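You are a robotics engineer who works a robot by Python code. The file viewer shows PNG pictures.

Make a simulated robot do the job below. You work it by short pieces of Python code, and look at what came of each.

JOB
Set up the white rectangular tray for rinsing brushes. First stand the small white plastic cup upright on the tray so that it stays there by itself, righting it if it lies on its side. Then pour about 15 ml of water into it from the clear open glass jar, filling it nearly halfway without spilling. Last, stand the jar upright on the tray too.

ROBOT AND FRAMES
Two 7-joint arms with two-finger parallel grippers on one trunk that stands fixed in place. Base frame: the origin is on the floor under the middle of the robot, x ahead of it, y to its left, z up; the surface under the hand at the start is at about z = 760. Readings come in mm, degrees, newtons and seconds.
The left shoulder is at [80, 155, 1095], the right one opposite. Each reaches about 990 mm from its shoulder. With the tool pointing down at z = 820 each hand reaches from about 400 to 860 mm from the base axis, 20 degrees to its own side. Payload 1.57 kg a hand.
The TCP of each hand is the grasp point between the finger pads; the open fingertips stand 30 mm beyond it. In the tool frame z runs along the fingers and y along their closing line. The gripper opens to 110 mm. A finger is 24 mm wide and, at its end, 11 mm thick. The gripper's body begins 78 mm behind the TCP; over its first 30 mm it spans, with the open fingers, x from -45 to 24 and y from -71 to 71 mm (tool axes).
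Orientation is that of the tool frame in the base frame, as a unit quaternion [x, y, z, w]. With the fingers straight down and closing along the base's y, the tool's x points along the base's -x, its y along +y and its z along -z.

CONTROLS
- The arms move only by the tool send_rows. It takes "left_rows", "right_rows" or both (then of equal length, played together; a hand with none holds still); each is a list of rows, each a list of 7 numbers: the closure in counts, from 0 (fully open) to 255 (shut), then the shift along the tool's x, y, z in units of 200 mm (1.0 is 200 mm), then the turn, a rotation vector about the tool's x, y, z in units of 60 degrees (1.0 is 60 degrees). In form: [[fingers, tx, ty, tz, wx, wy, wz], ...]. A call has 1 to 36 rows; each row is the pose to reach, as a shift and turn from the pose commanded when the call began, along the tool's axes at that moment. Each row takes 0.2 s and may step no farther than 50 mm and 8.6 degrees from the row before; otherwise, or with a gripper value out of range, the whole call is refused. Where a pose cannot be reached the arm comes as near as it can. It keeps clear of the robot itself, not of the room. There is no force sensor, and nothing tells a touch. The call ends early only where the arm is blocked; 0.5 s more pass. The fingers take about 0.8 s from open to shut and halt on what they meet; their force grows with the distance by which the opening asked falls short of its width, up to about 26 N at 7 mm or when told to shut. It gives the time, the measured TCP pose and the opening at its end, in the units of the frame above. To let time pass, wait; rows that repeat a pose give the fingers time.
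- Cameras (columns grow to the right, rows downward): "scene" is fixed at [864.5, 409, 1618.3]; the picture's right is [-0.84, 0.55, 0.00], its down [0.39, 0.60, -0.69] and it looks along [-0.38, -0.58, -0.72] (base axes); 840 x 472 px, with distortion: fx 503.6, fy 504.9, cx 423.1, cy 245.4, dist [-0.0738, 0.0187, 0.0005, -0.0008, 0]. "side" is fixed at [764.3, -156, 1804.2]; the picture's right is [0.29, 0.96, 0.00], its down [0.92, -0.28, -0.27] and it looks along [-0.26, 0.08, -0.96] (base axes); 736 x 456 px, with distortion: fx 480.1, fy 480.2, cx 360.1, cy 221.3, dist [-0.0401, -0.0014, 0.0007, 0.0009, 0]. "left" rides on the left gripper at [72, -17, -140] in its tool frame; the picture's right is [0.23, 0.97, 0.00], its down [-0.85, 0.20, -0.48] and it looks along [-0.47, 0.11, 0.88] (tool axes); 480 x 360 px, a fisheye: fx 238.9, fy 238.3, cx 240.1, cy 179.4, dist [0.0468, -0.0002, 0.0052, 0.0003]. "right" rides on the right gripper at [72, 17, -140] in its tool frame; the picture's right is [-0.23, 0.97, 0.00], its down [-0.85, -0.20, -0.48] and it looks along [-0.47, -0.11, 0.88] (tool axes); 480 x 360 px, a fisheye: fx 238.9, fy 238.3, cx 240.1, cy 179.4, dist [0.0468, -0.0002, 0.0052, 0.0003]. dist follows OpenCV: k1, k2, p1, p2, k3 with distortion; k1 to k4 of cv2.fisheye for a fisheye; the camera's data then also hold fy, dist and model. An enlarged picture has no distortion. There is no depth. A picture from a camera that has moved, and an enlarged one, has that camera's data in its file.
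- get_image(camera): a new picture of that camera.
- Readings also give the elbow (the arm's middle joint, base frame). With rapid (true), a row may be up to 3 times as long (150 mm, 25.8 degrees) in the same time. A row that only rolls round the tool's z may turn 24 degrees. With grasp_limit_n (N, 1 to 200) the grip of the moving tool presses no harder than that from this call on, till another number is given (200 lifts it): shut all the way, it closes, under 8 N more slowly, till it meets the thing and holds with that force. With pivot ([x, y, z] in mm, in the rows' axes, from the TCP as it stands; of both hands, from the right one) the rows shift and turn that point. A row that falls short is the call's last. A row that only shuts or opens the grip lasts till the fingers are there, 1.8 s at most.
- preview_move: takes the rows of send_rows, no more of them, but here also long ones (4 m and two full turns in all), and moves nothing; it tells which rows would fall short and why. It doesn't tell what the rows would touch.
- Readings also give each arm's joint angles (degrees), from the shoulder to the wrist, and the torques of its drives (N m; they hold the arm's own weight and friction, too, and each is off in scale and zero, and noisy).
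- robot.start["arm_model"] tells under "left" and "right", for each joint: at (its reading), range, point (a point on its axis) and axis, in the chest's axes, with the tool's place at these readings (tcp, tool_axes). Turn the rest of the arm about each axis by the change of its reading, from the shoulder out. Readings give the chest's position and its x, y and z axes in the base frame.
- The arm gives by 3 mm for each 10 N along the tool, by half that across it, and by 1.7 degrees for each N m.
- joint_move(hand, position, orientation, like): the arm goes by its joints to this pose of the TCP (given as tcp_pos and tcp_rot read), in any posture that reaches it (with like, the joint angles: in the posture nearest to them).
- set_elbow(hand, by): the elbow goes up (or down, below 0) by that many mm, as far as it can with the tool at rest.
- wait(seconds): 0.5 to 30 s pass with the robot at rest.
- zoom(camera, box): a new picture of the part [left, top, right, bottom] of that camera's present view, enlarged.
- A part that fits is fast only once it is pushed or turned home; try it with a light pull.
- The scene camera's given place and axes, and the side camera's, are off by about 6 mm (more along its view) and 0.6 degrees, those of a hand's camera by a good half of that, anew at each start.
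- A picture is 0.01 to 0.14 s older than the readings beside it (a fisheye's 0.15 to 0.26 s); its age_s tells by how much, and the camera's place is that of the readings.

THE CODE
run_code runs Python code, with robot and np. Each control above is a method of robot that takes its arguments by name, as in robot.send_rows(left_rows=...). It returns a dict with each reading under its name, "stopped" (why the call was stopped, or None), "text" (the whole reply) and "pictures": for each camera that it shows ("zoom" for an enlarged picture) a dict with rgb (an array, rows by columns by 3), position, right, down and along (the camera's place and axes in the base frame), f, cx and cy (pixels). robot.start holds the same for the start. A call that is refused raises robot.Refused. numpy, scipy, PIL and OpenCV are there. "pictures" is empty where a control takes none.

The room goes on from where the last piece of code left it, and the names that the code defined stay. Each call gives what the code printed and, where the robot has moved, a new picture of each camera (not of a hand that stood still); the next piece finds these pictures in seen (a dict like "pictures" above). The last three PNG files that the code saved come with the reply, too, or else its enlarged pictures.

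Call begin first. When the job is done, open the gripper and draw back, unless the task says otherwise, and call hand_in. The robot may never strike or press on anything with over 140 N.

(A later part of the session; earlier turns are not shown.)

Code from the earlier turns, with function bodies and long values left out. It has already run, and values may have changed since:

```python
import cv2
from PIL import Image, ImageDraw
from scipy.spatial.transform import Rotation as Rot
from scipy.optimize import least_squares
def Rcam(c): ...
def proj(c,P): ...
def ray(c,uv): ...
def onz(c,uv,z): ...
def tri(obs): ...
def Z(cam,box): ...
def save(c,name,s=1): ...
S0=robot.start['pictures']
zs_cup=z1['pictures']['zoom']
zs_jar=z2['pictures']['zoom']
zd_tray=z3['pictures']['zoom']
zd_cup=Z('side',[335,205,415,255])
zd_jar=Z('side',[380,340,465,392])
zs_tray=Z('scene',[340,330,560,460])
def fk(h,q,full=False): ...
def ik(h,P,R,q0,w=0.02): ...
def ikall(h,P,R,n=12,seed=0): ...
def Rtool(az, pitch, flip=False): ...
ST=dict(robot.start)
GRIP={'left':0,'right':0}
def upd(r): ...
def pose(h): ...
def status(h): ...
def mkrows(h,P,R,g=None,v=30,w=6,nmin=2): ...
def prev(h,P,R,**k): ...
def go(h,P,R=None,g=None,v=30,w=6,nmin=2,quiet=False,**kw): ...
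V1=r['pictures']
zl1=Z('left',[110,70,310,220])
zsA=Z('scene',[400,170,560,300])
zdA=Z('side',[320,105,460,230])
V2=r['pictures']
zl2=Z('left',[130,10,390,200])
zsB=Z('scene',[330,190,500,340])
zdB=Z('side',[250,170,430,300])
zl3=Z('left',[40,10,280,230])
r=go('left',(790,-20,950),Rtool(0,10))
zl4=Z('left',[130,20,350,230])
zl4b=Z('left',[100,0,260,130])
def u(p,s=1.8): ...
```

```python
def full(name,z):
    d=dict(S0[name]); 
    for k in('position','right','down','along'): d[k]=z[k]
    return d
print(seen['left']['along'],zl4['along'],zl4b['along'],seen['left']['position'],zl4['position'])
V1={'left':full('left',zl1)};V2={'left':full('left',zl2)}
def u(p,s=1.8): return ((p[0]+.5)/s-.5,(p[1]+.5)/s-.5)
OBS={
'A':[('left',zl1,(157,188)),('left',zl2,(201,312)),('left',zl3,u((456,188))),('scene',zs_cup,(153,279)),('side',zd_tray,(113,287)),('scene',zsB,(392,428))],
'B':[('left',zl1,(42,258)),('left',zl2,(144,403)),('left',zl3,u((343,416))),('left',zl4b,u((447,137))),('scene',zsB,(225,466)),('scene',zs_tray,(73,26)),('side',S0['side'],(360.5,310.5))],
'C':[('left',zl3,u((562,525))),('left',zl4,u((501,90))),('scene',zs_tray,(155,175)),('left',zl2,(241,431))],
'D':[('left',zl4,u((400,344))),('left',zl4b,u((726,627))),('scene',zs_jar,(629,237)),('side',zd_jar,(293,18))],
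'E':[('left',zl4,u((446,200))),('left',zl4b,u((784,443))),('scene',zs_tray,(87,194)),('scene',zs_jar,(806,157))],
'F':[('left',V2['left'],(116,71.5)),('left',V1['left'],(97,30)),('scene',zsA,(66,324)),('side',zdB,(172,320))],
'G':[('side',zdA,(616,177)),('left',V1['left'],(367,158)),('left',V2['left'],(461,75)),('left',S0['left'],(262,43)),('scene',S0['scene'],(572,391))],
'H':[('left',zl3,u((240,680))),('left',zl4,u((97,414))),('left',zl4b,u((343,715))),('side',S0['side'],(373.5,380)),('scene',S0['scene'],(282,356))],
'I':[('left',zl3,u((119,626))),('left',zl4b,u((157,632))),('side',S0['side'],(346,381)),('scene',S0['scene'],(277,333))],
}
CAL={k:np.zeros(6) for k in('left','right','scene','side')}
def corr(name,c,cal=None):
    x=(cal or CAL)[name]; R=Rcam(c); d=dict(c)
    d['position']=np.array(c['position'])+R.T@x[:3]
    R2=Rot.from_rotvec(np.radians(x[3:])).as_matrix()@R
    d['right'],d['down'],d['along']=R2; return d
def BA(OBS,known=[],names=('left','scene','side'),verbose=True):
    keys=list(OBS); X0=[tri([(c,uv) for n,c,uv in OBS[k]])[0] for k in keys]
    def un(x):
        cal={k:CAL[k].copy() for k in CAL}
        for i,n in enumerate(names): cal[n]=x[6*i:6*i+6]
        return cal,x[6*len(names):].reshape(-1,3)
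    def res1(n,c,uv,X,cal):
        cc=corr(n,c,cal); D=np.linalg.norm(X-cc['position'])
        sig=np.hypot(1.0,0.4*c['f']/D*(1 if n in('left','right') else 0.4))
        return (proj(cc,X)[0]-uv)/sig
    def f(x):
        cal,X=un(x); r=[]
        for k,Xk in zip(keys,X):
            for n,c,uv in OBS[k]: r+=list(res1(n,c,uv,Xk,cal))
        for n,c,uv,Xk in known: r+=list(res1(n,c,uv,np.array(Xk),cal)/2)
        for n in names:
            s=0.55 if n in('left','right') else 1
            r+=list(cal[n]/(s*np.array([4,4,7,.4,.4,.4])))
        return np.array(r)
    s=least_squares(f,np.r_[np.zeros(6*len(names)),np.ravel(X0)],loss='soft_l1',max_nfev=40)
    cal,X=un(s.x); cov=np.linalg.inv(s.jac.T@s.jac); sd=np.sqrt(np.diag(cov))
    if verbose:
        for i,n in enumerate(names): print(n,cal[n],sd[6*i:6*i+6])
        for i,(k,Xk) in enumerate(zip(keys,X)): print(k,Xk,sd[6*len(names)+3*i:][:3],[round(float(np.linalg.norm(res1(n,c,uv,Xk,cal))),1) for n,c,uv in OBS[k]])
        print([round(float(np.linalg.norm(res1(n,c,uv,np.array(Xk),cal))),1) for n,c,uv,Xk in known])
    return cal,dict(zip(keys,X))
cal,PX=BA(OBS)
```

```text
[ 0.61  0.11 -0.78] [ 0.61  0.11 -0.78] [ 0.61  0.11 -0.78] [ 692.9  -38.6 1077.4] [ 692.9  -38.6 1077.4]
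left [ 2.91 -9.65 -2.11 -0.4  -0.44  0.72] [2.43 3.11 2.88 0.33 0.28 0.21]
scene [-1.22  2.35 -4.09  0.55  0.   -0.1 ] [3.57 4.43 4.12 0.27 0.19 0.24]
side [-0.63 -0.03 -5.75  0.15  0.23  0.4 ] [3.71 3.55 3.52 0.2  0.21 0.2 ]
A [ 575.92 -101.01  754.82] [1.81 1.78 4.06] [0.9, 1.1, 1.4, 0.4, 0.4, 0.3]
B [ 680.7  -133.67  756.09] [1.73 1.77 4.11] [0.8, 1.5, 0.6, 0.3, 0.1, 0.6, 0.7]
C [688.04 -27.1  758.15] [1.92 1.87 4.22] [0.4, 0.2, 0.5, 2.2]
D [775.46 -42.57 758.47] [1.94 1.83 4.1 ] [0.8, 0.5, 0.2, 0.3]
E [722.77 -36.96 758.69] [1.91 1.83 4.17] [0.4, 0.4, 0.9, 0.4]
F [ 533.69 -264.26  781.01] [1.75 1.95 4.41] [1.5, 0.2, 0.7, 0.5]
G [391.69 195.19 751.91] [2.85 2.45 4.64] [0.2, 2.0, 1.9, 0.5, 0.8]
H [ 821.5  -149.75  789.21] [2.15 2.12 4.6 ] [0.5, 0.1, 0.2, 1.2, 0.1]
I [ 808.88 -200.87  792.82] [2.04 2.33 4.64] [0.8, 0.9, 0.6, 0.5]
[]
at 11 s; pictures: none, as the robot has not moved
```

```python
# camera in the tool frame
P_,R_=np.array(robot.start['left_tcp_pos']),Rot.from_quat(robot.start['left_tcp_rot']).as_matrix()
print(R_.T@(S0['left']['position']-P_), Rcam(S0['left'])@R_)
P_,R_=pose('left'); CT=R_.T@(zl4['position']-P_); CR=Rcam(zl4)@R_; print(CT,CR)
def toolfrom(z):
    R=CR.T@Rcam(z); R=R.T; return z['position']-R@CT,R
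def finger_lines(P,R,op=110):
    L=[]
    for s in(1,-1):
        q=[(-12,s*op/2,30),(12,s*op/2,30),(12,s*(op/2+11),30),(-12,s*(op/2+11),30),(-12,s*op/2,30),(-12,s*op/2,-40),(12,s*op/2,-40),(12,s*op/2,30)]
        L.append(P+np.array(q)@R.T)
    return L
def draw(c,lines,s=1,col=(255,0,0),im=None):
    if im is None:
        im=Image.fromarray(c['rgb']); im=im.resize((int(im.width*s),int(im.height*s)),Image.LANCZOS)
    d=ImageDraw.Draw(im)
    for l in lines:
        p=(proj(c,l)+.5)*s-.5; d.line([tuple(x) for x in p],fill=col,width=1)
    return im
T1=toolfrom(zl1);T2=toolfrom(zl2);print(T1[0],T2[0])
for nm,name,c,T,s in[('a.png','scene',zsA,T1,1.5),('b.png','scene',zsB,T2,1.5),('c.png','left',zl2,T2,2)]:
    im=draw(c,finger_lines(*T),s); draw(corr(name,c,cal),finger_lines(*T),s,(255,255,0),im).save(nm)
```

```text
[  70.58  -16.4  -140.96] [[ 0.23  0.97 -0.  ]
 [-0.85  0.2  -0.48]
 [-0.47  0.11  0.88]]
[  70.77  -15.93 -140.99] [[ 0.23  0.97  0.  ]
 [-0.86  0.2  -0.48]
 [-0.47  0.11  0.88]]
[499.58 -19.25 980.22] [ 577.   -112.38  909.6 ]
at 11 s; pictures: a.png, b.png, c.png
```

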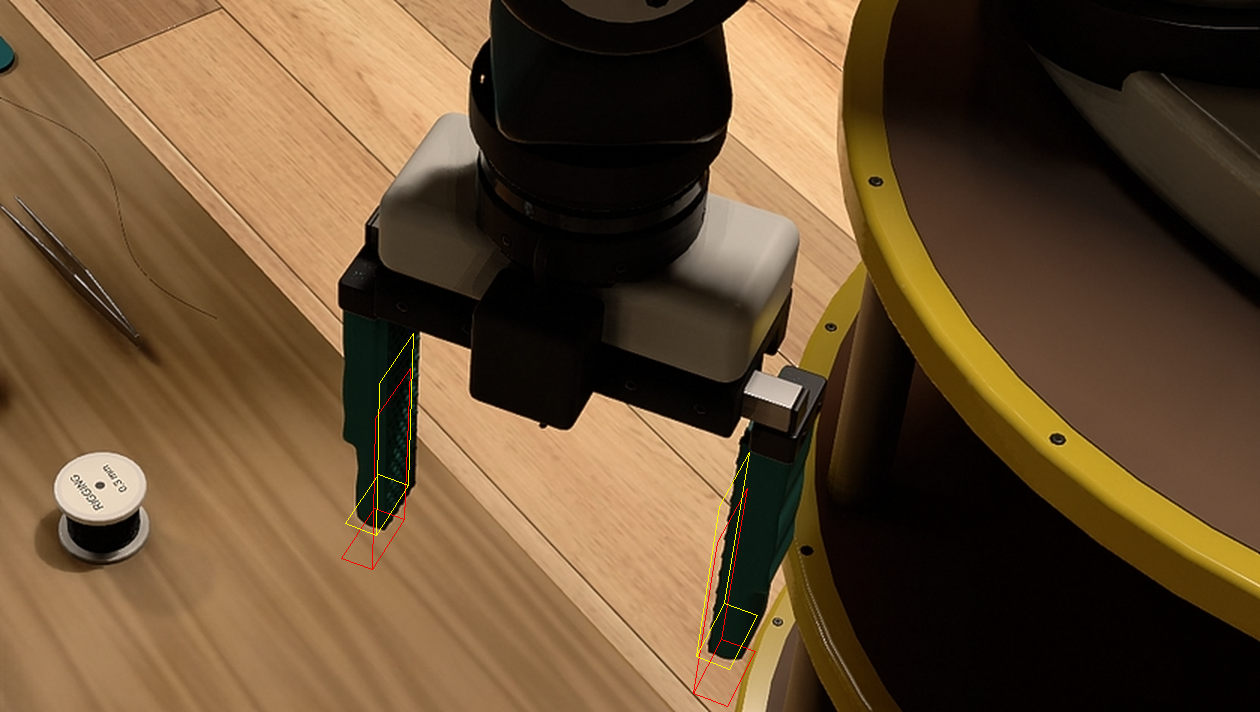

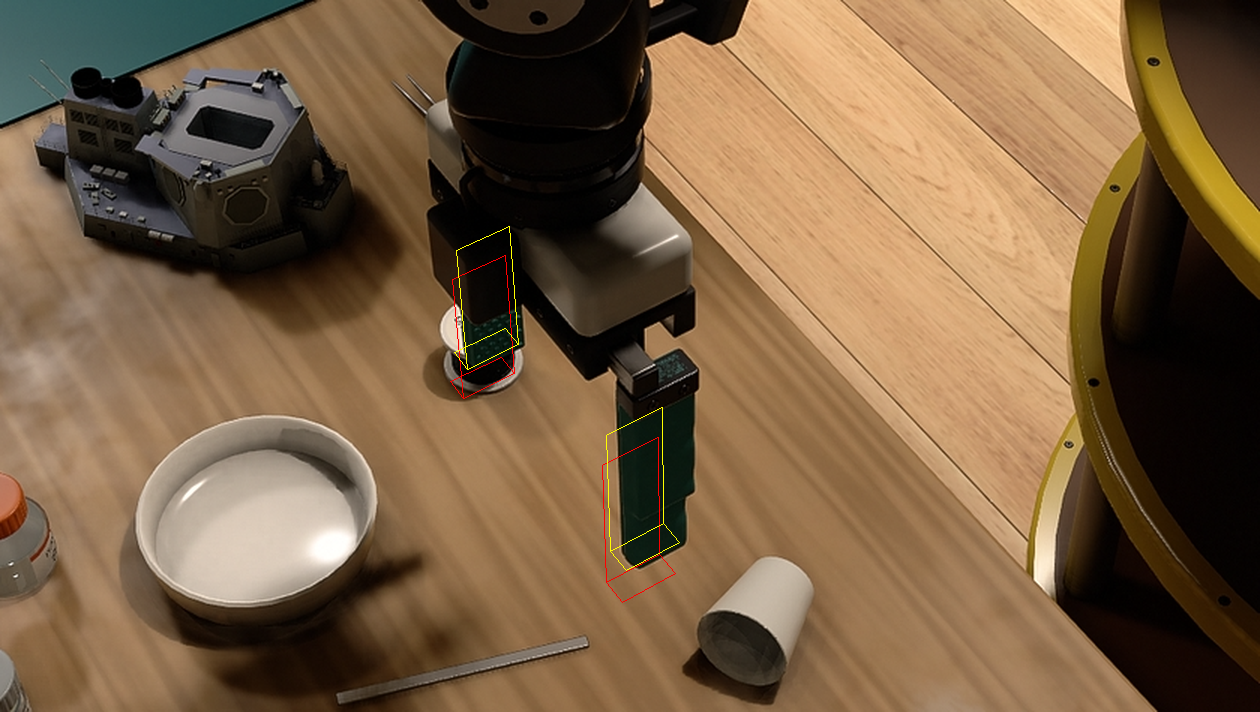

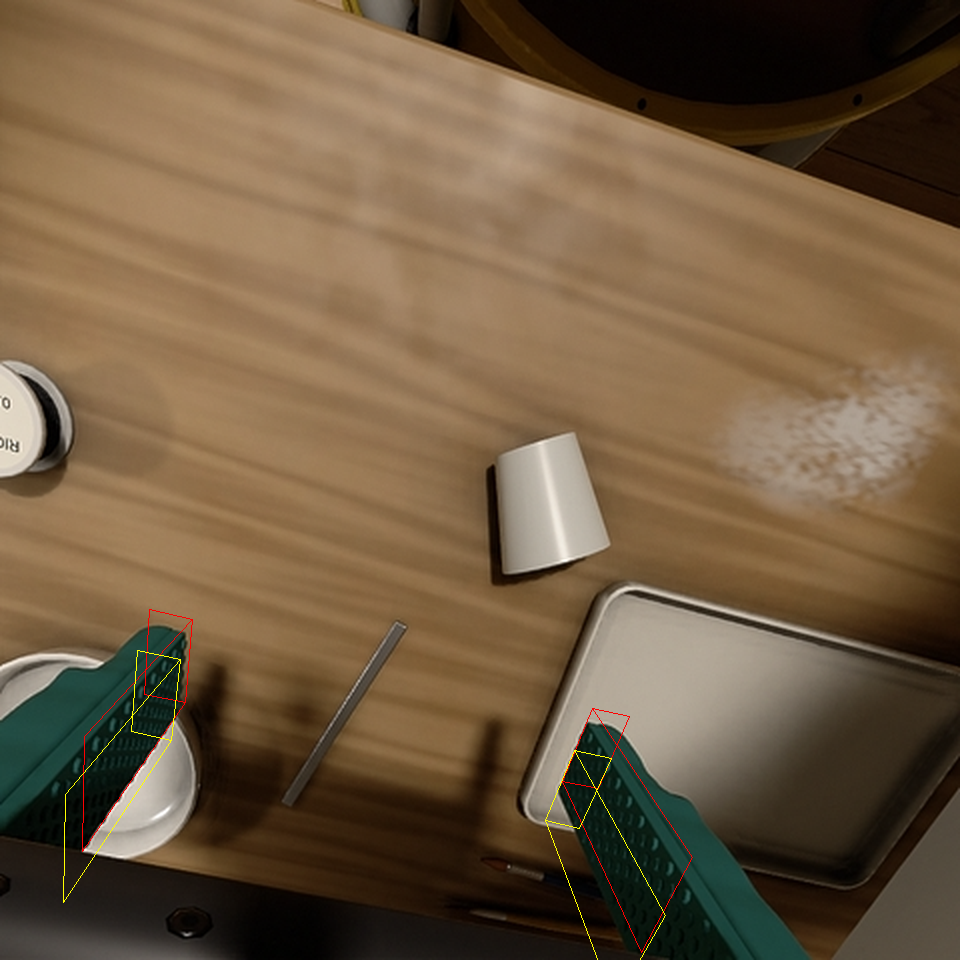

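```python
def settle(s=0.6): return upd(robot.wait(seconds=s))
def goto(h,P,R=None,tol=0.7,**k):
    R=pose(h)[1] if R is None else R
    k.setdefault('quiet',True)
    r=go(h,P,R,**k)
    if r['stopped']: return r
    settle()
    for i in range(2):
        p,rr=pose(h); e=np.linalg.norm(p-P); a=np.degrees(Rot.from_matrix(rr.T@R).magnitude())
        if e<tol and a<0.4: break
        r=go(h,P,R,quiet=True,nmin=3)
        if r['stopped']: return r
        settle()
    status(h); return r
go('left',(600,-20,950),Rtool(25,10)); settle(); status('left'); settle(); status('left')
prev('left',(470,-85,880),Rtool(30,40))
goto('left',(470,-85,880),Rtool(30,40))
T5=pose('left'); zl5=Z('left',[130,0,350,170]); zs5=Z('scene',[380,190,560,340]); zd5=Z('side',[280,130,440,260])
```

```text
left t 13.0 P [600.4 -17.4 950.7] z [ 0.17  0.07 -0.98] y [-0.42  0.91 -0.  ] open 110.0 q [-27.  35.  -5. 103. -20.  40.  62.] elb [ 312.   89. 1406.] stopped None
left t 13.6 P [600.6 -17.  950.5] z [ 0.16  0.07 -0.98] y [-0.42  0.91 -0.  ] open 110.0 q [-27.  35.  -5. 103. -20.  40.  62.] elb [ 310.   92. 1410.] stopped None
left t 14.2 P [600.6 -17.  950.4] z [ 0.16  0.07 -0.98] y [-0.42  0.91 -0.  ] open 110.0 q [-27.  35.  -5. 103. -20.  40.  62.] elb [ 310.   92. 1410.] stopped None
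every row is in reach
left t 18.7 P [469.8 -84.7 880.1] z [ 0.56  0.32 -0.77] y [-0.5   0.87  0.  ] open 110.0 q [-70.  46. -23. 126. -70.  31. 148.] elb [ 198.  -88. 1378.] stopped None
at 19 s; pictures: scene, left, side, 035_zoom.png, 036_zoom.png, 037_zoom.png
```

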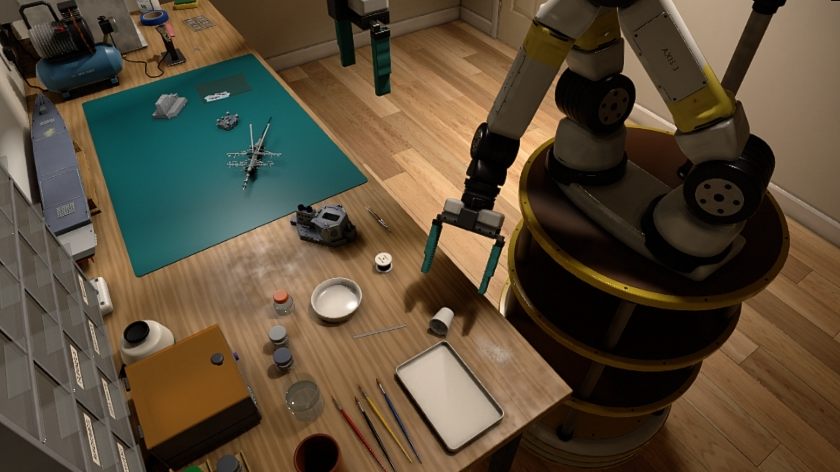

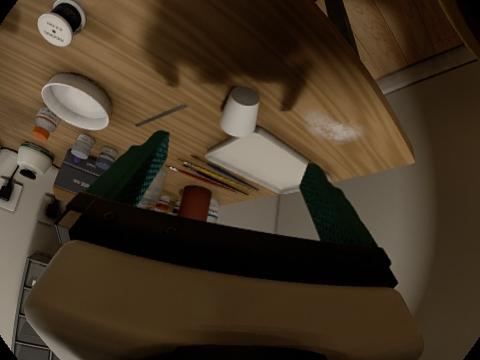

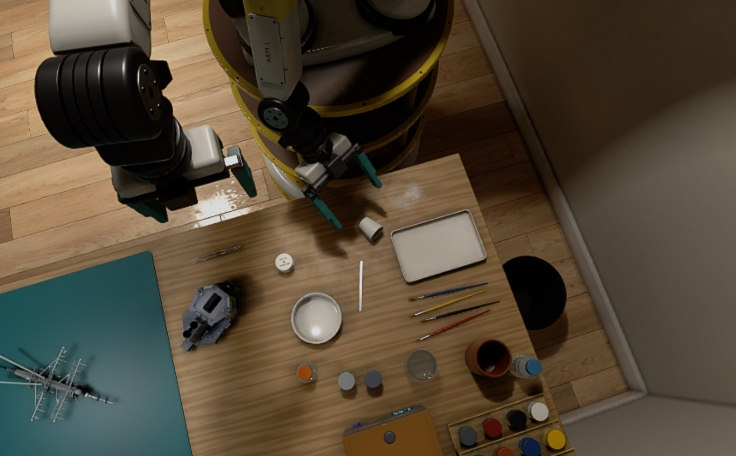

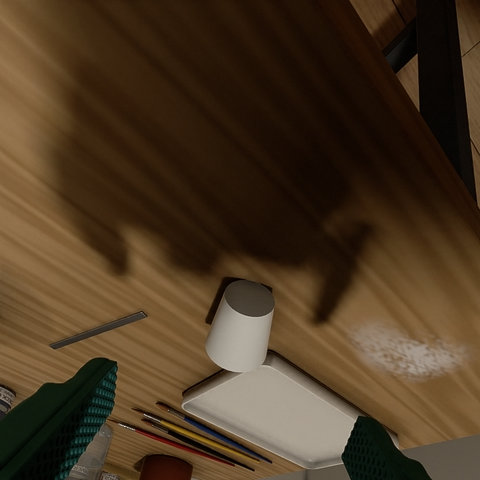

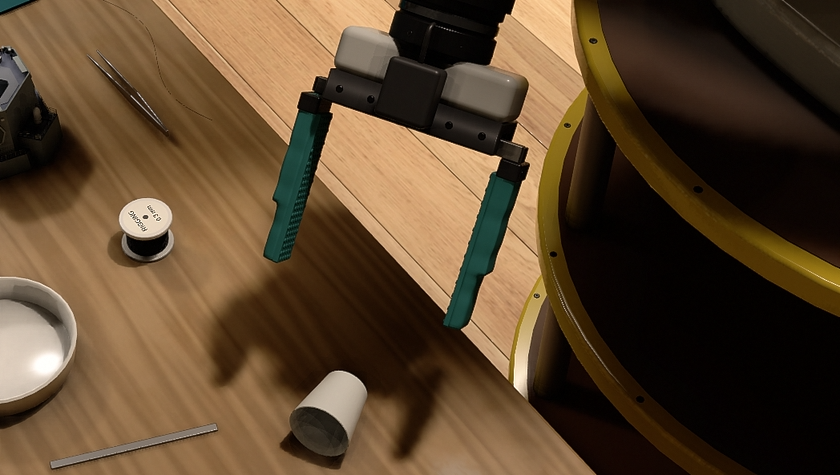

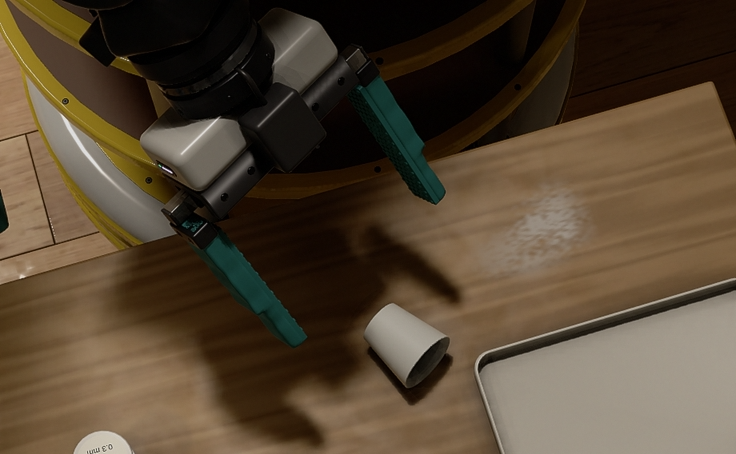

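```python
zl5f=full('left',zl5)
OBS['A']+=[('left',zl5,(145,314))];OBS['B']+=[('left',zl5,(51,347))];OBS['C']+=[('left',zl5,(157,402))];OBS['D']+=[('left',zl5,(107,420))];OBS['E']+=[('left',zl5,(132,409))]
OBS['F']+=[('left',zl5f,(55,30.5)),('scene',zs5,(145,217))];OBS['G']+=[('left',zl5f,(414.5,162)),('side',zd5,(712,82))]
def tp(T,q): return T[0]+T[1]@np.array(q,float)
KN=[('scene',zs5,(277,258),tp(T5,(0,-60,30))),('scene',zs5,(455,323),tp(T5,(0,60,30))),('side',zd5,(298,343),tp(T5,(0,-60,30))),('side',zd5,(440,197),tp(T5,(0,60,30))),
 ('left',zl2,u((185,667),2),tp(T2,(0,-55,30))),('left',zl2,u((573,757),2),tp(T2,(0,55,30)))]
cal,PX=BA(OBS,KN*2)
prev('left',(540,-45,880),Rtool(30,-40))
goto('left',(540,-45,880),Rtool(30,-40))
T6=pose('left'); zl6=Z('left',[110,60,350,260]); zs6=Z('scene',[330,230,500,380]); zd6=Z('side',[300,170,460,300])
```

```text
left [ 1.49 -1.8  -3.56 -0.45  0.    0.28] [0.99 1.25 1.04 0.25 0.14 0.13]
scene [-1.84  8.82 -3.3   0.23  0.1  -0.89] [3.59 6.05 2.78 0.34 0.2  0.21]
side [-2.59 -1.84 -6.13  0.45 -0.02  0.05] [3.99 4.09 2.55 0.23 0.22 0.15]
A [ 581.59 -100.08  760.96] [0.66 0.7  1.21] [0.5, 4.0, 2.1, 0.5, 0.4, 0.5, 1.9]
B [ 685.1  -133.86  762.53] [0.68 0.76 1.19] [0.7, 3.9, 0.6, 0.2, 0.3, 0.3, 0.7, 0.3]
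C [693.46 -27.68 763.68] [0.78 0.81 1.42] [0.7, 0.4, 0.5, 4.9, 1.8]
D [780.13 -43.59 765.59] [0.76 0.77 1.46] [0.4, 0.4, 0.1, 0.5, 1.2]
E [727.92 -37.68 765.04] [0.73 0.77 1.35] [0.5, 0.4, 0.8, 0.6, 1.2]
F [ 538.31 -261.86  787.97] [0.72 0.87 1.49] [2.9, 0.8, 0.4, 0.0, 1.5, 0.1]
G [400.48 195.31 757.84] [1.26 1.4  2.05] [0.2, 2.3, 3.0, 1.3, 2.1, 0.3, 0.5]
H [ 825.11 -151.16  796.21] [1.23 1.17 2.33] [0.5, 0.3, 0.1, 1.4, 0.5]
I [ 811.85 -201.77  800.09] [1.17 1.4  2.24] [0.5, 0.5, 0.4, 0.4]
[2.4, 3.0, 4.6, 4.9, 3.8, 1.9, 2.4, 3.0, 4.6, 4.9, 3.8, 1.9]
every row is in reach
left t 25.2 P [539.4 -44.9 880.2] z [-0.55 -0.32 -0.77] y [-0.5   0.86 -0.  ] open 110.0 q [ 8. 60. 31. 84. -6. 72. 53.] elb [ 435.  212. 1254.] stopped None
at 25 s; pictures: scene, left, side, 044_zoom.png, 045_zoom.png, 046_zoom.png
```

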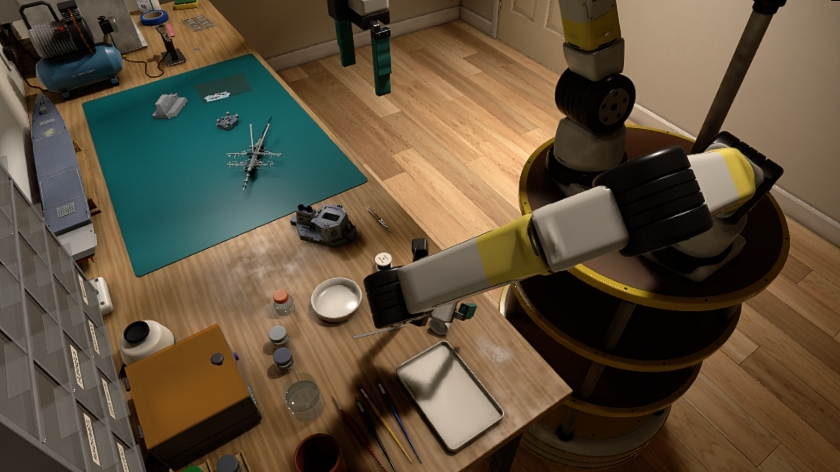

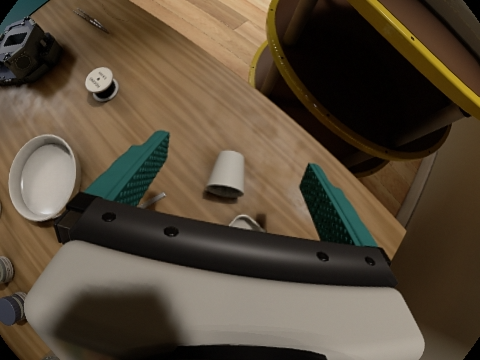

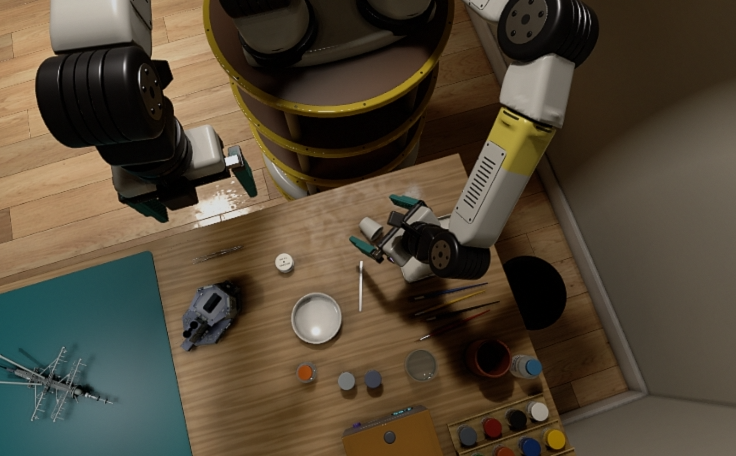

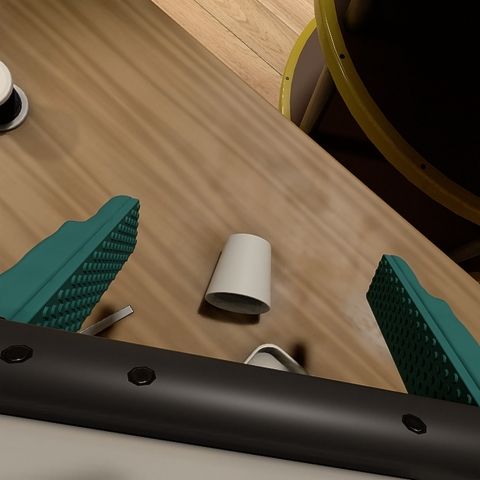

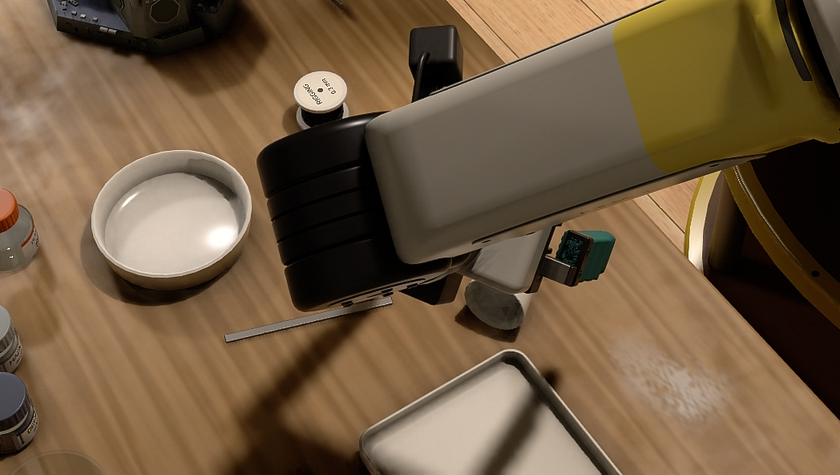

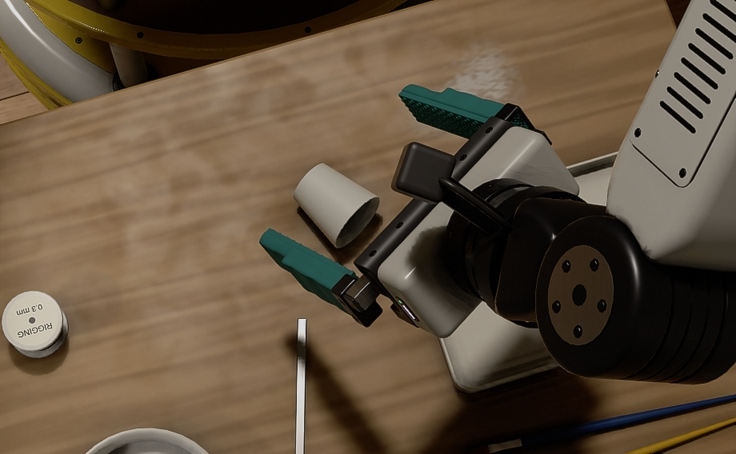

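```python
for k in OBS: OBS[k]=[o for o in OBS[k] if o[1] is not zl2 and o[1] is not V2['left']]
OBS['A']+=[('left',zl6,(131,309)),('side',zd6,(302,319))]; OBS['F']+=[('left',full('left',zl6),(99,79.5)),('side',zd6,(32,320)),('scene',zs6,(320,90))]
OBS['B']+=[('scene',zs6,(225,338))]
KN2=KN+[('side',zd6,(266,238),tp(T6,(0,-60,30))),('side',zd6,(403,94),tp(T6,(0,60,30)))]
cal,PX=BA(OBS,KN2); CAL.update(cal)
def circ(C,n,r,N=120):
    n=np.array(n,float);n/=np.linalg.norm(n); a=np.cross(n,[0.3,0.5,0.81]);a/=np.linalg.norm(a);b=np.cross(n,a);t=np.linspace(0,2*np.pi,N+1)
    return np.array(C)+r*(np.outer(np.cos(t),a)+np.outer(np.sin(t),b))
def cdist(c,C3,pts):
    p=proj(c,C3); pts=np.array(pts,float); a=p[:-1];d=p[1:]-a
    t=np.clip(((pts[:,None]-a)*d).sum(2)/(d*d).sum(1),0,1); q=a+t[...,None]*d; D=np.linalg.norm(pts[:,None]-q,axis=2)
    sgn=np.array([-1 if cv2.pointPolygonTest(p.astype(np.float32),(float(x),float(y)),False)>0 else 1 for x,y in pts])
    return sgn*D.min(1)*np.linalg.norm(C3.mean(0)-c['position'])/c['f']
MO=[('scene',zs_cup,[(334,260),(345,234),(375,226),(420,238),(465,273),(483,312),(472,342),(440,352),(395,340),(350,305)]),
('side',zd_cup,[(337,328),(329,314),(350,268),(392,220),(434,194),(444,204),(432,240),(390,290)]),
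('left',zl3,[u(p) for p in[(539,88),(560,62),(598,53),(645,66),(662,92),(640,120),(605,128),(560,116)]]),
('left',zl6,[(205,297),(220,291),(250,296),(270,307),(255,314),(225,310)]),('left',zl1,[(219,191),(250,200),(280,203)]),('left',zl5,[(206,348),(216,365),(240,372),(260,367)])]
BS=[('scene',zs_cup,[(440,141),(460,137),(490,146),(516,168),(528,197)]),('side',zd_cup,[(219,195),(228,166),(258,130),(296,107)]),
('left',zl5,[(224,295),(235,282),(255,281),(273,297),(265,313),(250,317),(232,308)]),('left',zl1,[(238,126),(260,129),(284,136)]),('left',zl6,[(230,236),(248,234),(270,244)])]
def fcup(x):
    M,B=x[:3],x[3:6];n=M-B
    return np.concatenate([cdist(corr(nm,c),circ(M,n,x[6]),p) for nm,c,p in MO]+[cdist(corr(nm,c),circ(B,n,x[7]),p) for nm,c,p in BS])
s=least_squares(fcup,[533,-48,780,497,-68,775,20,15]); x=s.x; print(x,np.std(s.fun)); print(s.fun.round(1))
n=x[:3]-x[3:6]; print('len',np.linalg.norm(n),'az',np.degrees(np.arctan2(n[1],n[0])),'el',np.degrees(np.arcsin(n[2]/np.linalg.norm(n))),'low',x[2]-x[6],x[5]-x[7]); cupfit=x
```

```text
left [ 1.65 -1.17 -3.21 -0.17  0.17  0.15] [1.08 1.15 0.89 0.19 0.17 0.13]
scene [-3.23  1.95 -5.97  0.63  0.04 -1.01] [4.13 4.03 2.89 0.22 0.22 0.21]
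side [-0.23  1.79 -7.87  0.31 -0.01 -0.15] [3.45 3.98 2.68 0.22 0.19 0.16]
A [583.35 -98.83 762.43] [0.76 0.84 0.95] [0.2, 2.0, 0.5, 0.4, 0.5, 1.1, 0.5, 0.2]
B [ 686.9  -133.06  763.92] [0.75 0.85 1.06] [0.6, 0.1, 0.3, 0.2, 0.5, 0.8, 0.4, 0.4]
C [695.34 -27.03 765.13] [0.9  0.94 1.25] [0.5, 0.8, 0.6, 1.5]
D [782.14 -43.16 767.46] [0.86 0.92 1.31] [0.0, 0.4, 0.1, 0.1, 1.1]
E [729.87 -37.18 766.71] [0.85 0.93 1.22] [0.6, 0.7, 0.8, 0.6, 1.1]
F [ 539.61 -260.44  788.73] [0.71 0.88 1.03] [0.9, 0.4, 0.1, 0.6, 0.2, 0.2, 0.3, 0.3]
G [403.18 197.08 759.74] [1.45 1.66 2.08] [0.2, 1.8, 1.3, 1.7, 0.1, 0.2]
H [ 826.61 -151.11  797.38] [1.27 1.27 2.24] [0.9, 0.3, 0.1, 1.7, 0.3]
I [ 813.18 -201.69  801.09] [1.2  1.47 2.13] [0.7, 0.6, 0.4, 0.5]
[2.0, 2.3, 7.7, 8.9, 2.1, 2.0, 10.3, 10.6]
[537.83 -48.56 782.1  501.43 -68.98 776.47  21.08  14.57] 0.6096946881028489
[ 0.1 -0.1 -0.8 -1.2 -1.  -0.6  0.1  0.5  0.6  0.8  0.1 -0.7 -0.1  0.  -0.1 -0.2  0.5  0.1  0.6  0.6  0.5 -0.6 -0.9 -0.1  0.1 -0.7 -0.5  0.7  0.6  0.6 -0.3
  0.1 -0.  -0.7  0.8 -1.   0.8  0.3  1.4 -0.3 -0.6 -0.7 -0.9 -0.6  0.3  0.1 -0.2 -0.2  0.4 -0.8  0.2  0.2 -0.5  0.9  0.3  0.3  1.3  1.2  0.3  0.4  0.6]
len 42.11398160623028 az 29.292471675040535 el 7.680238412629022 low 761.0227352949867 761.8978516825676
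at 25 s; pictures: none, as the robot has not moved
```

```python
for T,a,b in[(T5,(277,258),(298,343)),(T5,(455,323),(440,197))]:
    X,e=tri([(corr('scene',zs5),a),(corr('side',zd5),b)]); print(T[1].T@(X-T[0]),e)
for nm,name,c,T,s in[('a.png','side',zd5,T5,1.6),('b.png','side',zd6,T6,1.6),('c.png','scene',zs5,T5,1.5)]:
    draw(corr(name,c),finger_lines(*T),s,(255,255,0)).save(nm)
```

```text
[ -6.33 -60.3   28.91] [2.1, 2.1]
[-10.7   60.9   26.72] [0.8, 0.8]
at 25 s; pictures: a.png, b.png, c.png
```

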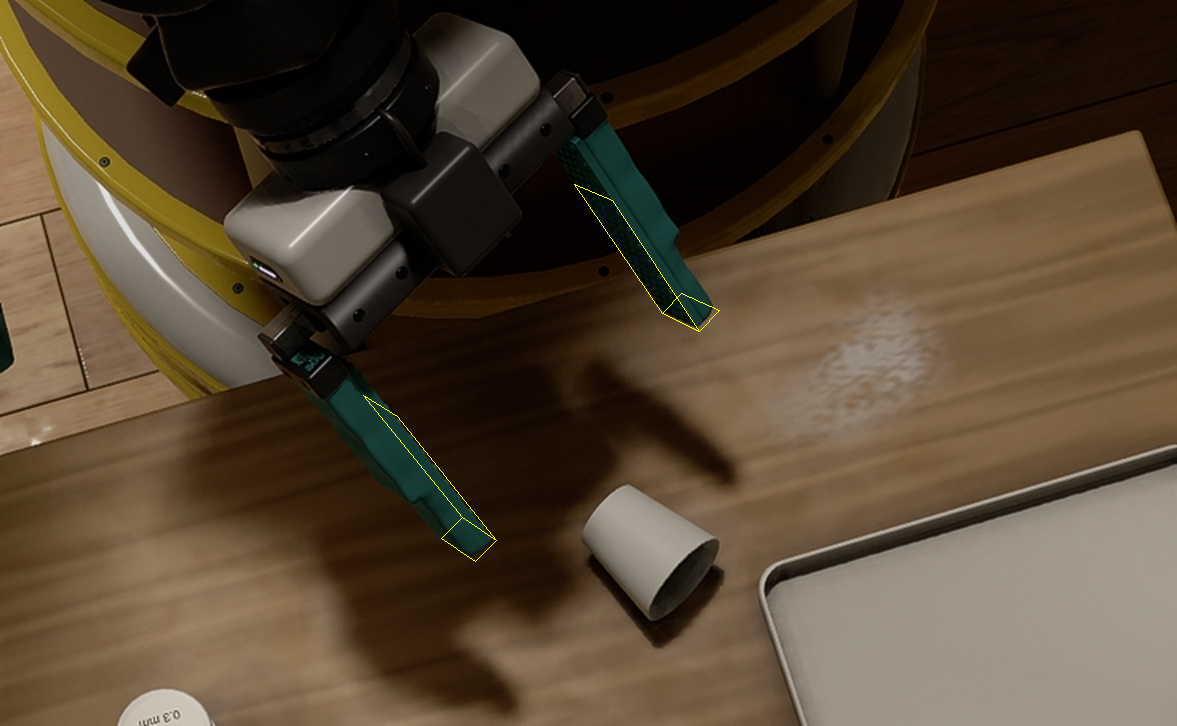

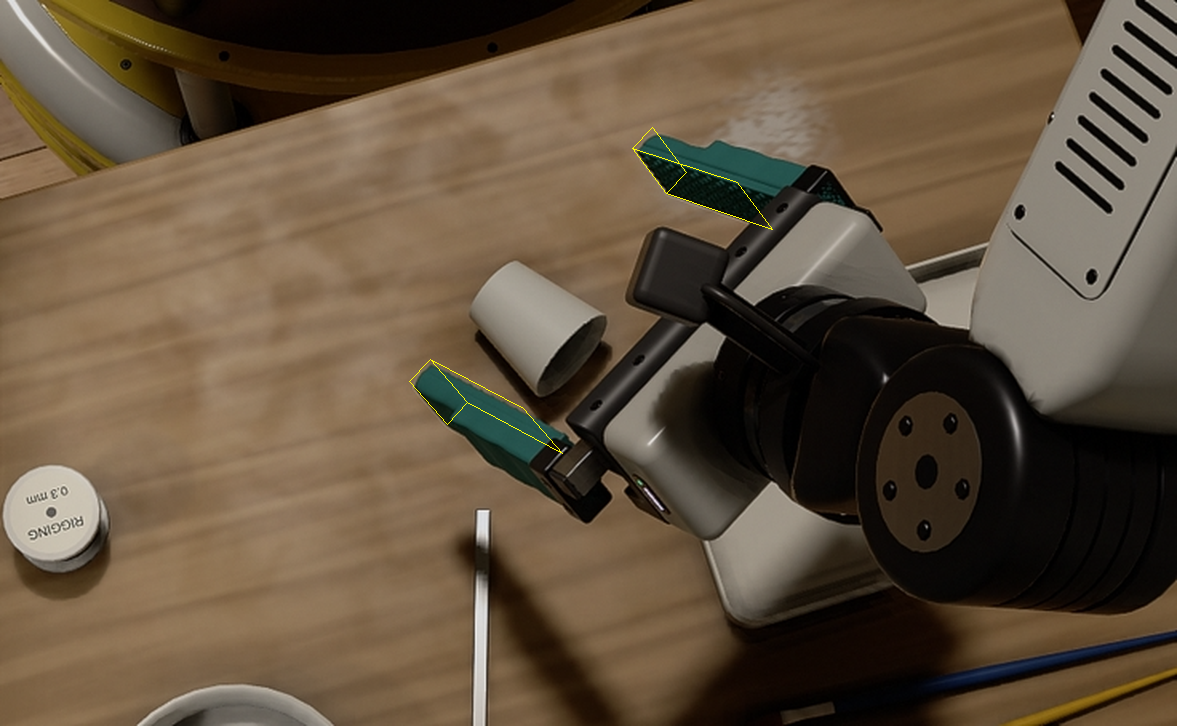

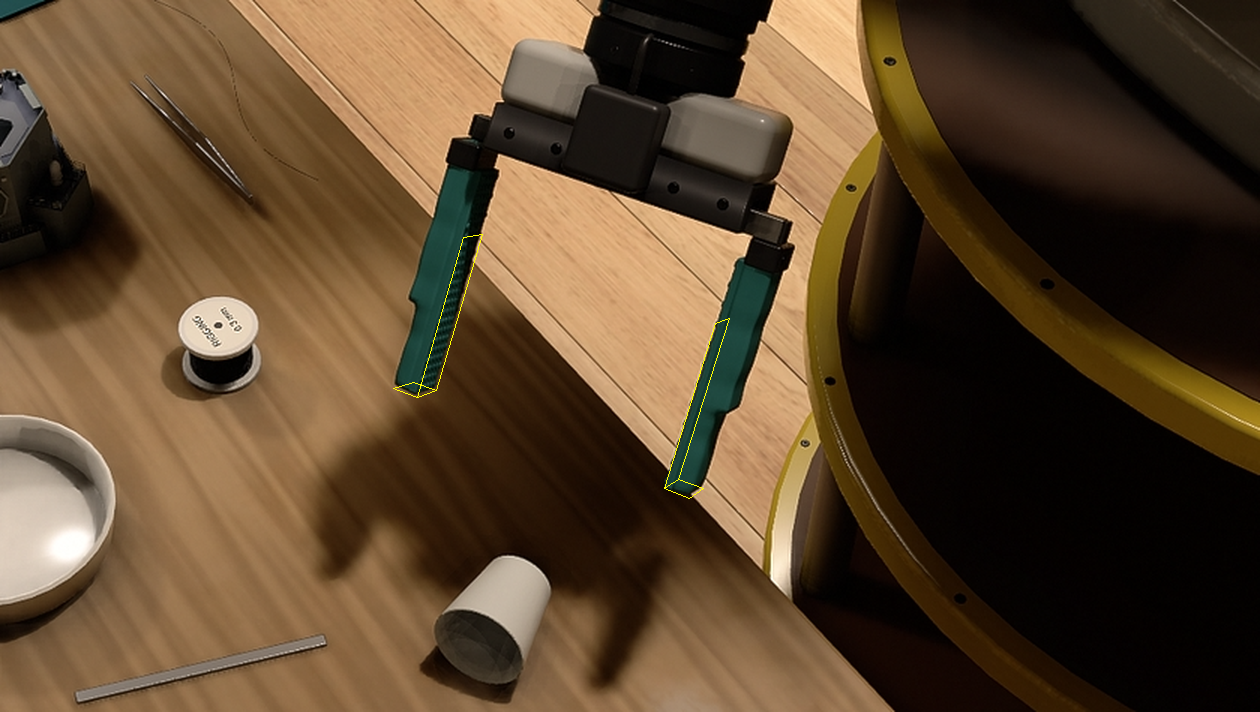

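```python
KN3=[('scene',zs5,(277,259),tp(T5,(0,-60,29.5))),('scene',zs5,(455,324),tp(T5,(0,60,29.5))),('side',zd5,(298,343),tp(T5,(-9,-60,29.5))),('side',zd5,(440,197),tp(T5,(-10,60,29.5)))]+KN[4:]+[('side',zd6,(266,238),tp(T6,(10,-60,29))),('side',zd6,(403,92),tp(T6,(10,60,29)))]
cal,PX=BA(OBS,KN3); CAL.update(cal)
s=least_squares(fcup,cupfit); x=s.x; print(x,np.std(s.fun)); cupfit=x
n=x[:3]-x[3:6]; AZ=np.degrees(np.arctan2(n[1],n[0])); print('len',np.linalg.norm(n),'az',AZ,'el',np.degrees(np.arcsin(n[2]/np.linalg.norm(n))),'low',x[2]-x[6],x[5]-x[7])
for nn,a,b in [('c1',(246,160),(398,40)),('c2',(576,66),(610,308)),('c3',(651,275),(430,434)),('c4',(313,372),(227,142))]:
    print(nn,tri([(corr('side',zd_tray),a),(corr('scene',zs_tray),b)]))
hd=np.array([np.cos(np.radians(AZ)),np.sin(np.radians(AZ)),0])
Ppick=x[3:6]+hd*34.3; Ppick[2]=796; Rpick=Rtool(AZ,-40); print(Ppick)
goto('left',Ppick+[0,0,25],Rpick,g=100,v=15)
T7=pose('left'); zl7=Z('left',[150,90,330,240]); zd7=Z('side',[320,190,420,270])
def cup_lines(M,B,r1,r0): n=M-B; return [circ(M,n,r1,40),circ(B,n,r0,40)]
draw(corr('left',zl7),finger_lines(*T7,op=ST['left_opening'])+cup_lines(x[:3],x[3:6],x[6],x[7]),1.6,(255,255,0)).save('a.png')
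draw(corr('side',zd7),finger_lines(*T7,op=ST['left_opening'])+cup_lines(x[:3],x[3:6],x[6],x[7]),1.3,(255,255,0)).save('b.png')
```

```text
left [ 1.86 -1.29 -3.52 -0.18  0.11  0.15] [1.05 1.11 0.87 0.19 0.16 0.13]
scene [-4.14  1.7  -6.82  0.62 -0.03 -0.91] [4.34 3.84 2.73 0.22 0.23 0.2 ]
side [ 0.15  0.31 -8.36  0.35  0.   -0.15] [3.31 3.52 2.52 0.2  0.19 0.14]
A [582.85 -98.58 762.5 ] [0.66 0.64 0.86] [0.1, 1.9, 0.4, 0.3, 0.5, 0.9, 0.6, 0.2]
B [ 686.51 -132.8   763.79] [0.65 0.74 1.04] [0.6, 0.0, 0.4, 0.2, 0.5, 0.8, 0.4, 0.4]
C [694.9  -26.72 765.03] [0.79 0.84 1.25] [0.6, 0.8, 0.6, 1.6]
D [781.76 -42.76 767.32] [0.73 0.82 1.25] [0.1, 0.4, 0.2, 0.2, 1.1]
E [729.46 -36.85 766.57] [0.72 0.82 1.18] [0.7, 0.7, 0.8, 0.6, 1.1]
F [ 539.14 -260.27  788.84] [0.67 0.71 1.01] [0.9, 0.5, 0.1, 0.7, 0.3, 0.2, 0.5, 0.4]
G [402.5  197.54 759.54] [1.31 1.33 2.01] [0.2, 1.8, 1.2, 1.5, 0.1, 0.2]
H [ 826.33 -150.75  797.31] [1.21 1.22 2.22] [0.9, 0.3, 0.1, 1.6, 0.3]
I [ 812.93 -201.36  800.99] [1.15 1.43 2.12] [0.7, 0.6, 0.4, 0.5]
[0.7, 1.3, 2.9, 3.6, 2.0, 2.3, 3.4, 1.4]
[537.35 -48.35 782.11 500.88 -68.82 776.43  21.06  14.6 ] 0.564278215222349
len 42.208807750924876 az 29.304771337907244 el 7.731075103891558 low 761.0477300429524 761.8336051785749
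c1 (array([544.42, -15.33, 778.81]), [1.8, 1.8])
c2 (array([545.56, 165.73, 774.18]), [1.5, 1.5])
c3 (array([657.65, 164.91, 772.6 ]), [1.5, 1.5])
c4 (array([655.99, -16.27, 776.47]), [0.0, 0.0])
[530.79 -52.04 796.  ]
left t 30.7 P [530.6 -51.5 822.5] z [-0.56 -0.32 -0.76] y [-0.49  0.87 -0.  ] open 67.0 q [ 8. 66. 30. 83. -9. 67. 52.] elb [ 449.  205. 1220.] stopped None
at 31 s; pictures: scene, left, side, a.png, b.png
```

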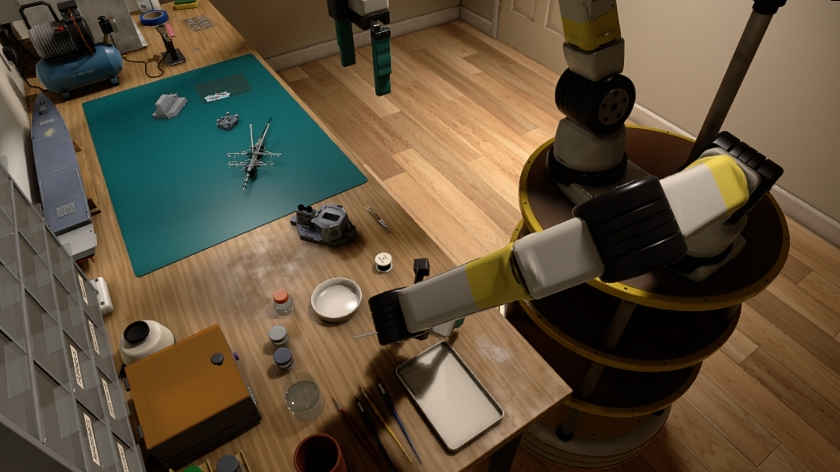

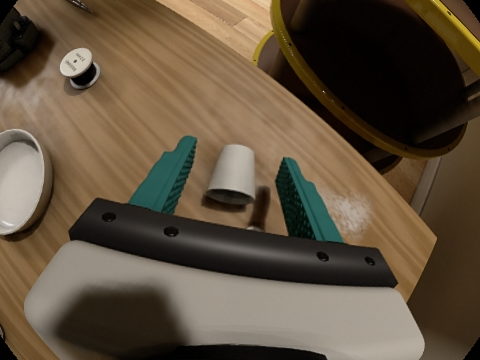

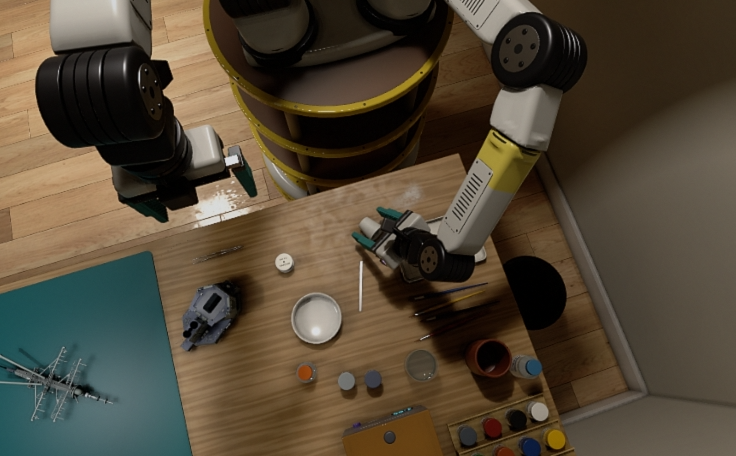

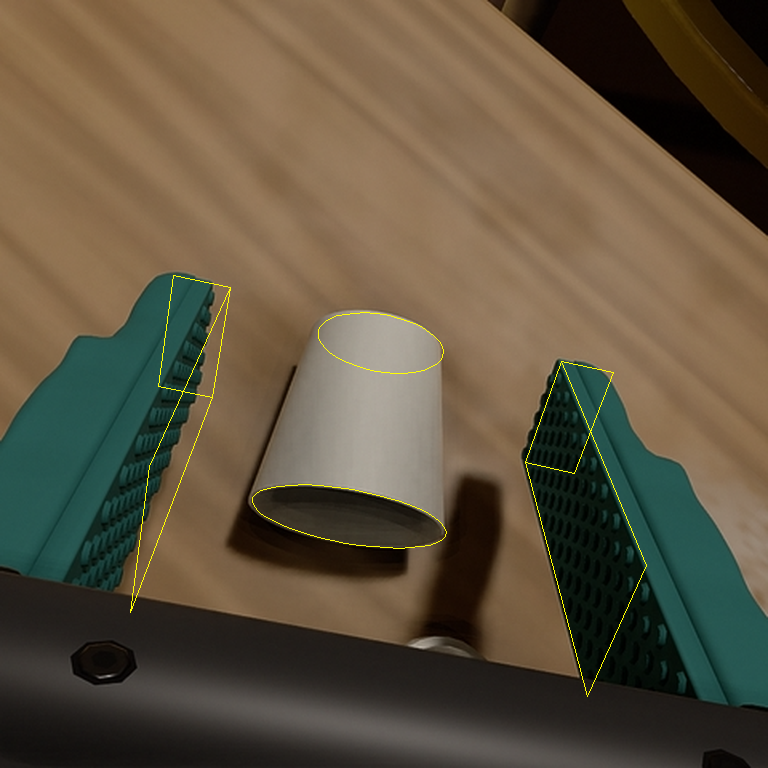

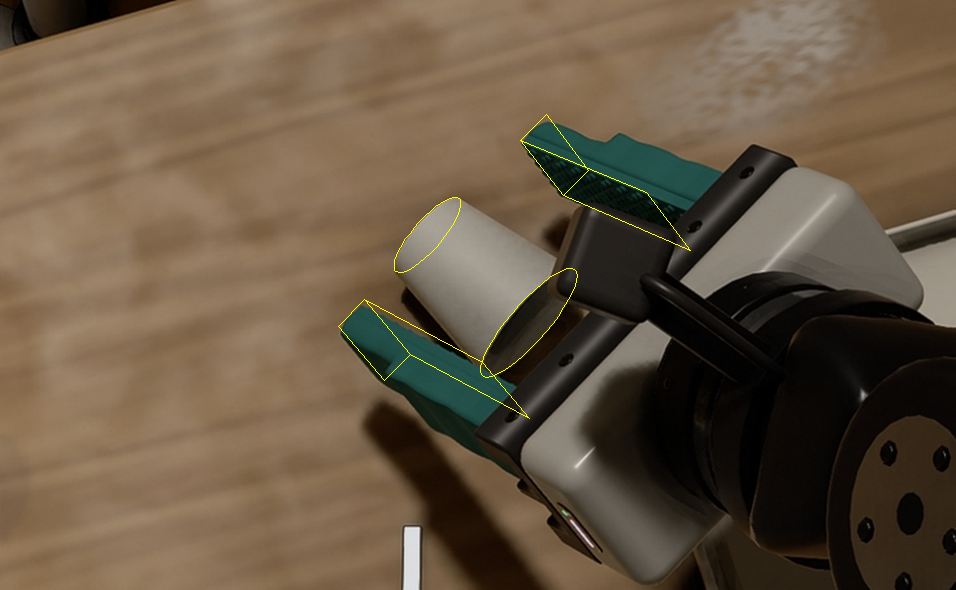

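```python
Ppick[2]=797
goto('left',Ppick,Rpick,v=8,tol=1.2)
def grip(h,g,n=6,**kw):
    GRIP[h]=g; r=upd(robot.send_rows(**{h+'_rows':[[g,0,0,0,0,0,0]]*n},**kw)); status(h); return r
zl8a=Z('left',[150,90,330,240])
grip('left',135,4)
grip('left',255,10,grasp_limit_n=4); settle(); status('left')
T8=pose('left'); zl8=Z('left',[150,90,330,240]); zd8=Z('side',[320,190,420,270])
draw(corr('left',zl8),finger_lines(*T8,op=ST['left_opening'])+cup_lines(x[:3],x[3:6],x[6],x[7]),1.6,(255,255,0)).save('a.png')
save(zd8,'b.png')
```

```text
left t 36.0 P [531.8 -52.6 794.3] z [-0.57 -0.31 -0.76] y [-0.48  0.87  0.  ] open 67.0 q [  7.  68.  28.  82. -10.  66.  51.] elb [ 456.  199. 1204.] stopped None
left t 37.3 P [531.9 -52.4 794.6] z [-0.56 -0.31 -0.76] y [-0.49  0.87  0.01] open 52.0 q [  7.  68.  28.  82. -10.  66.  51.] elb [ 456.  199. 1204.] stopped None
left t 40.9 P [531.4 -52.8 796.8] z [-0.56 -0.31 -0.77] y [-0.49  0.87  0.  ] open 38.9 q [  7.  68.  29.  82. -10.  66.  51.] elb [ 456.  199. 1204.] stopped None
left t 41.5 P [531.4 -52.8 796.8] z [-0.56 -0.31 -0.77] y [-0.49  0.87  0.  ] open 38.9 q [  7.  68.  29.  82. -10.  66.  51.] elb [ 456.  199. 1204.] stopped None
at 42 s; pictures: scene, left, side, a.png, b.png
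```

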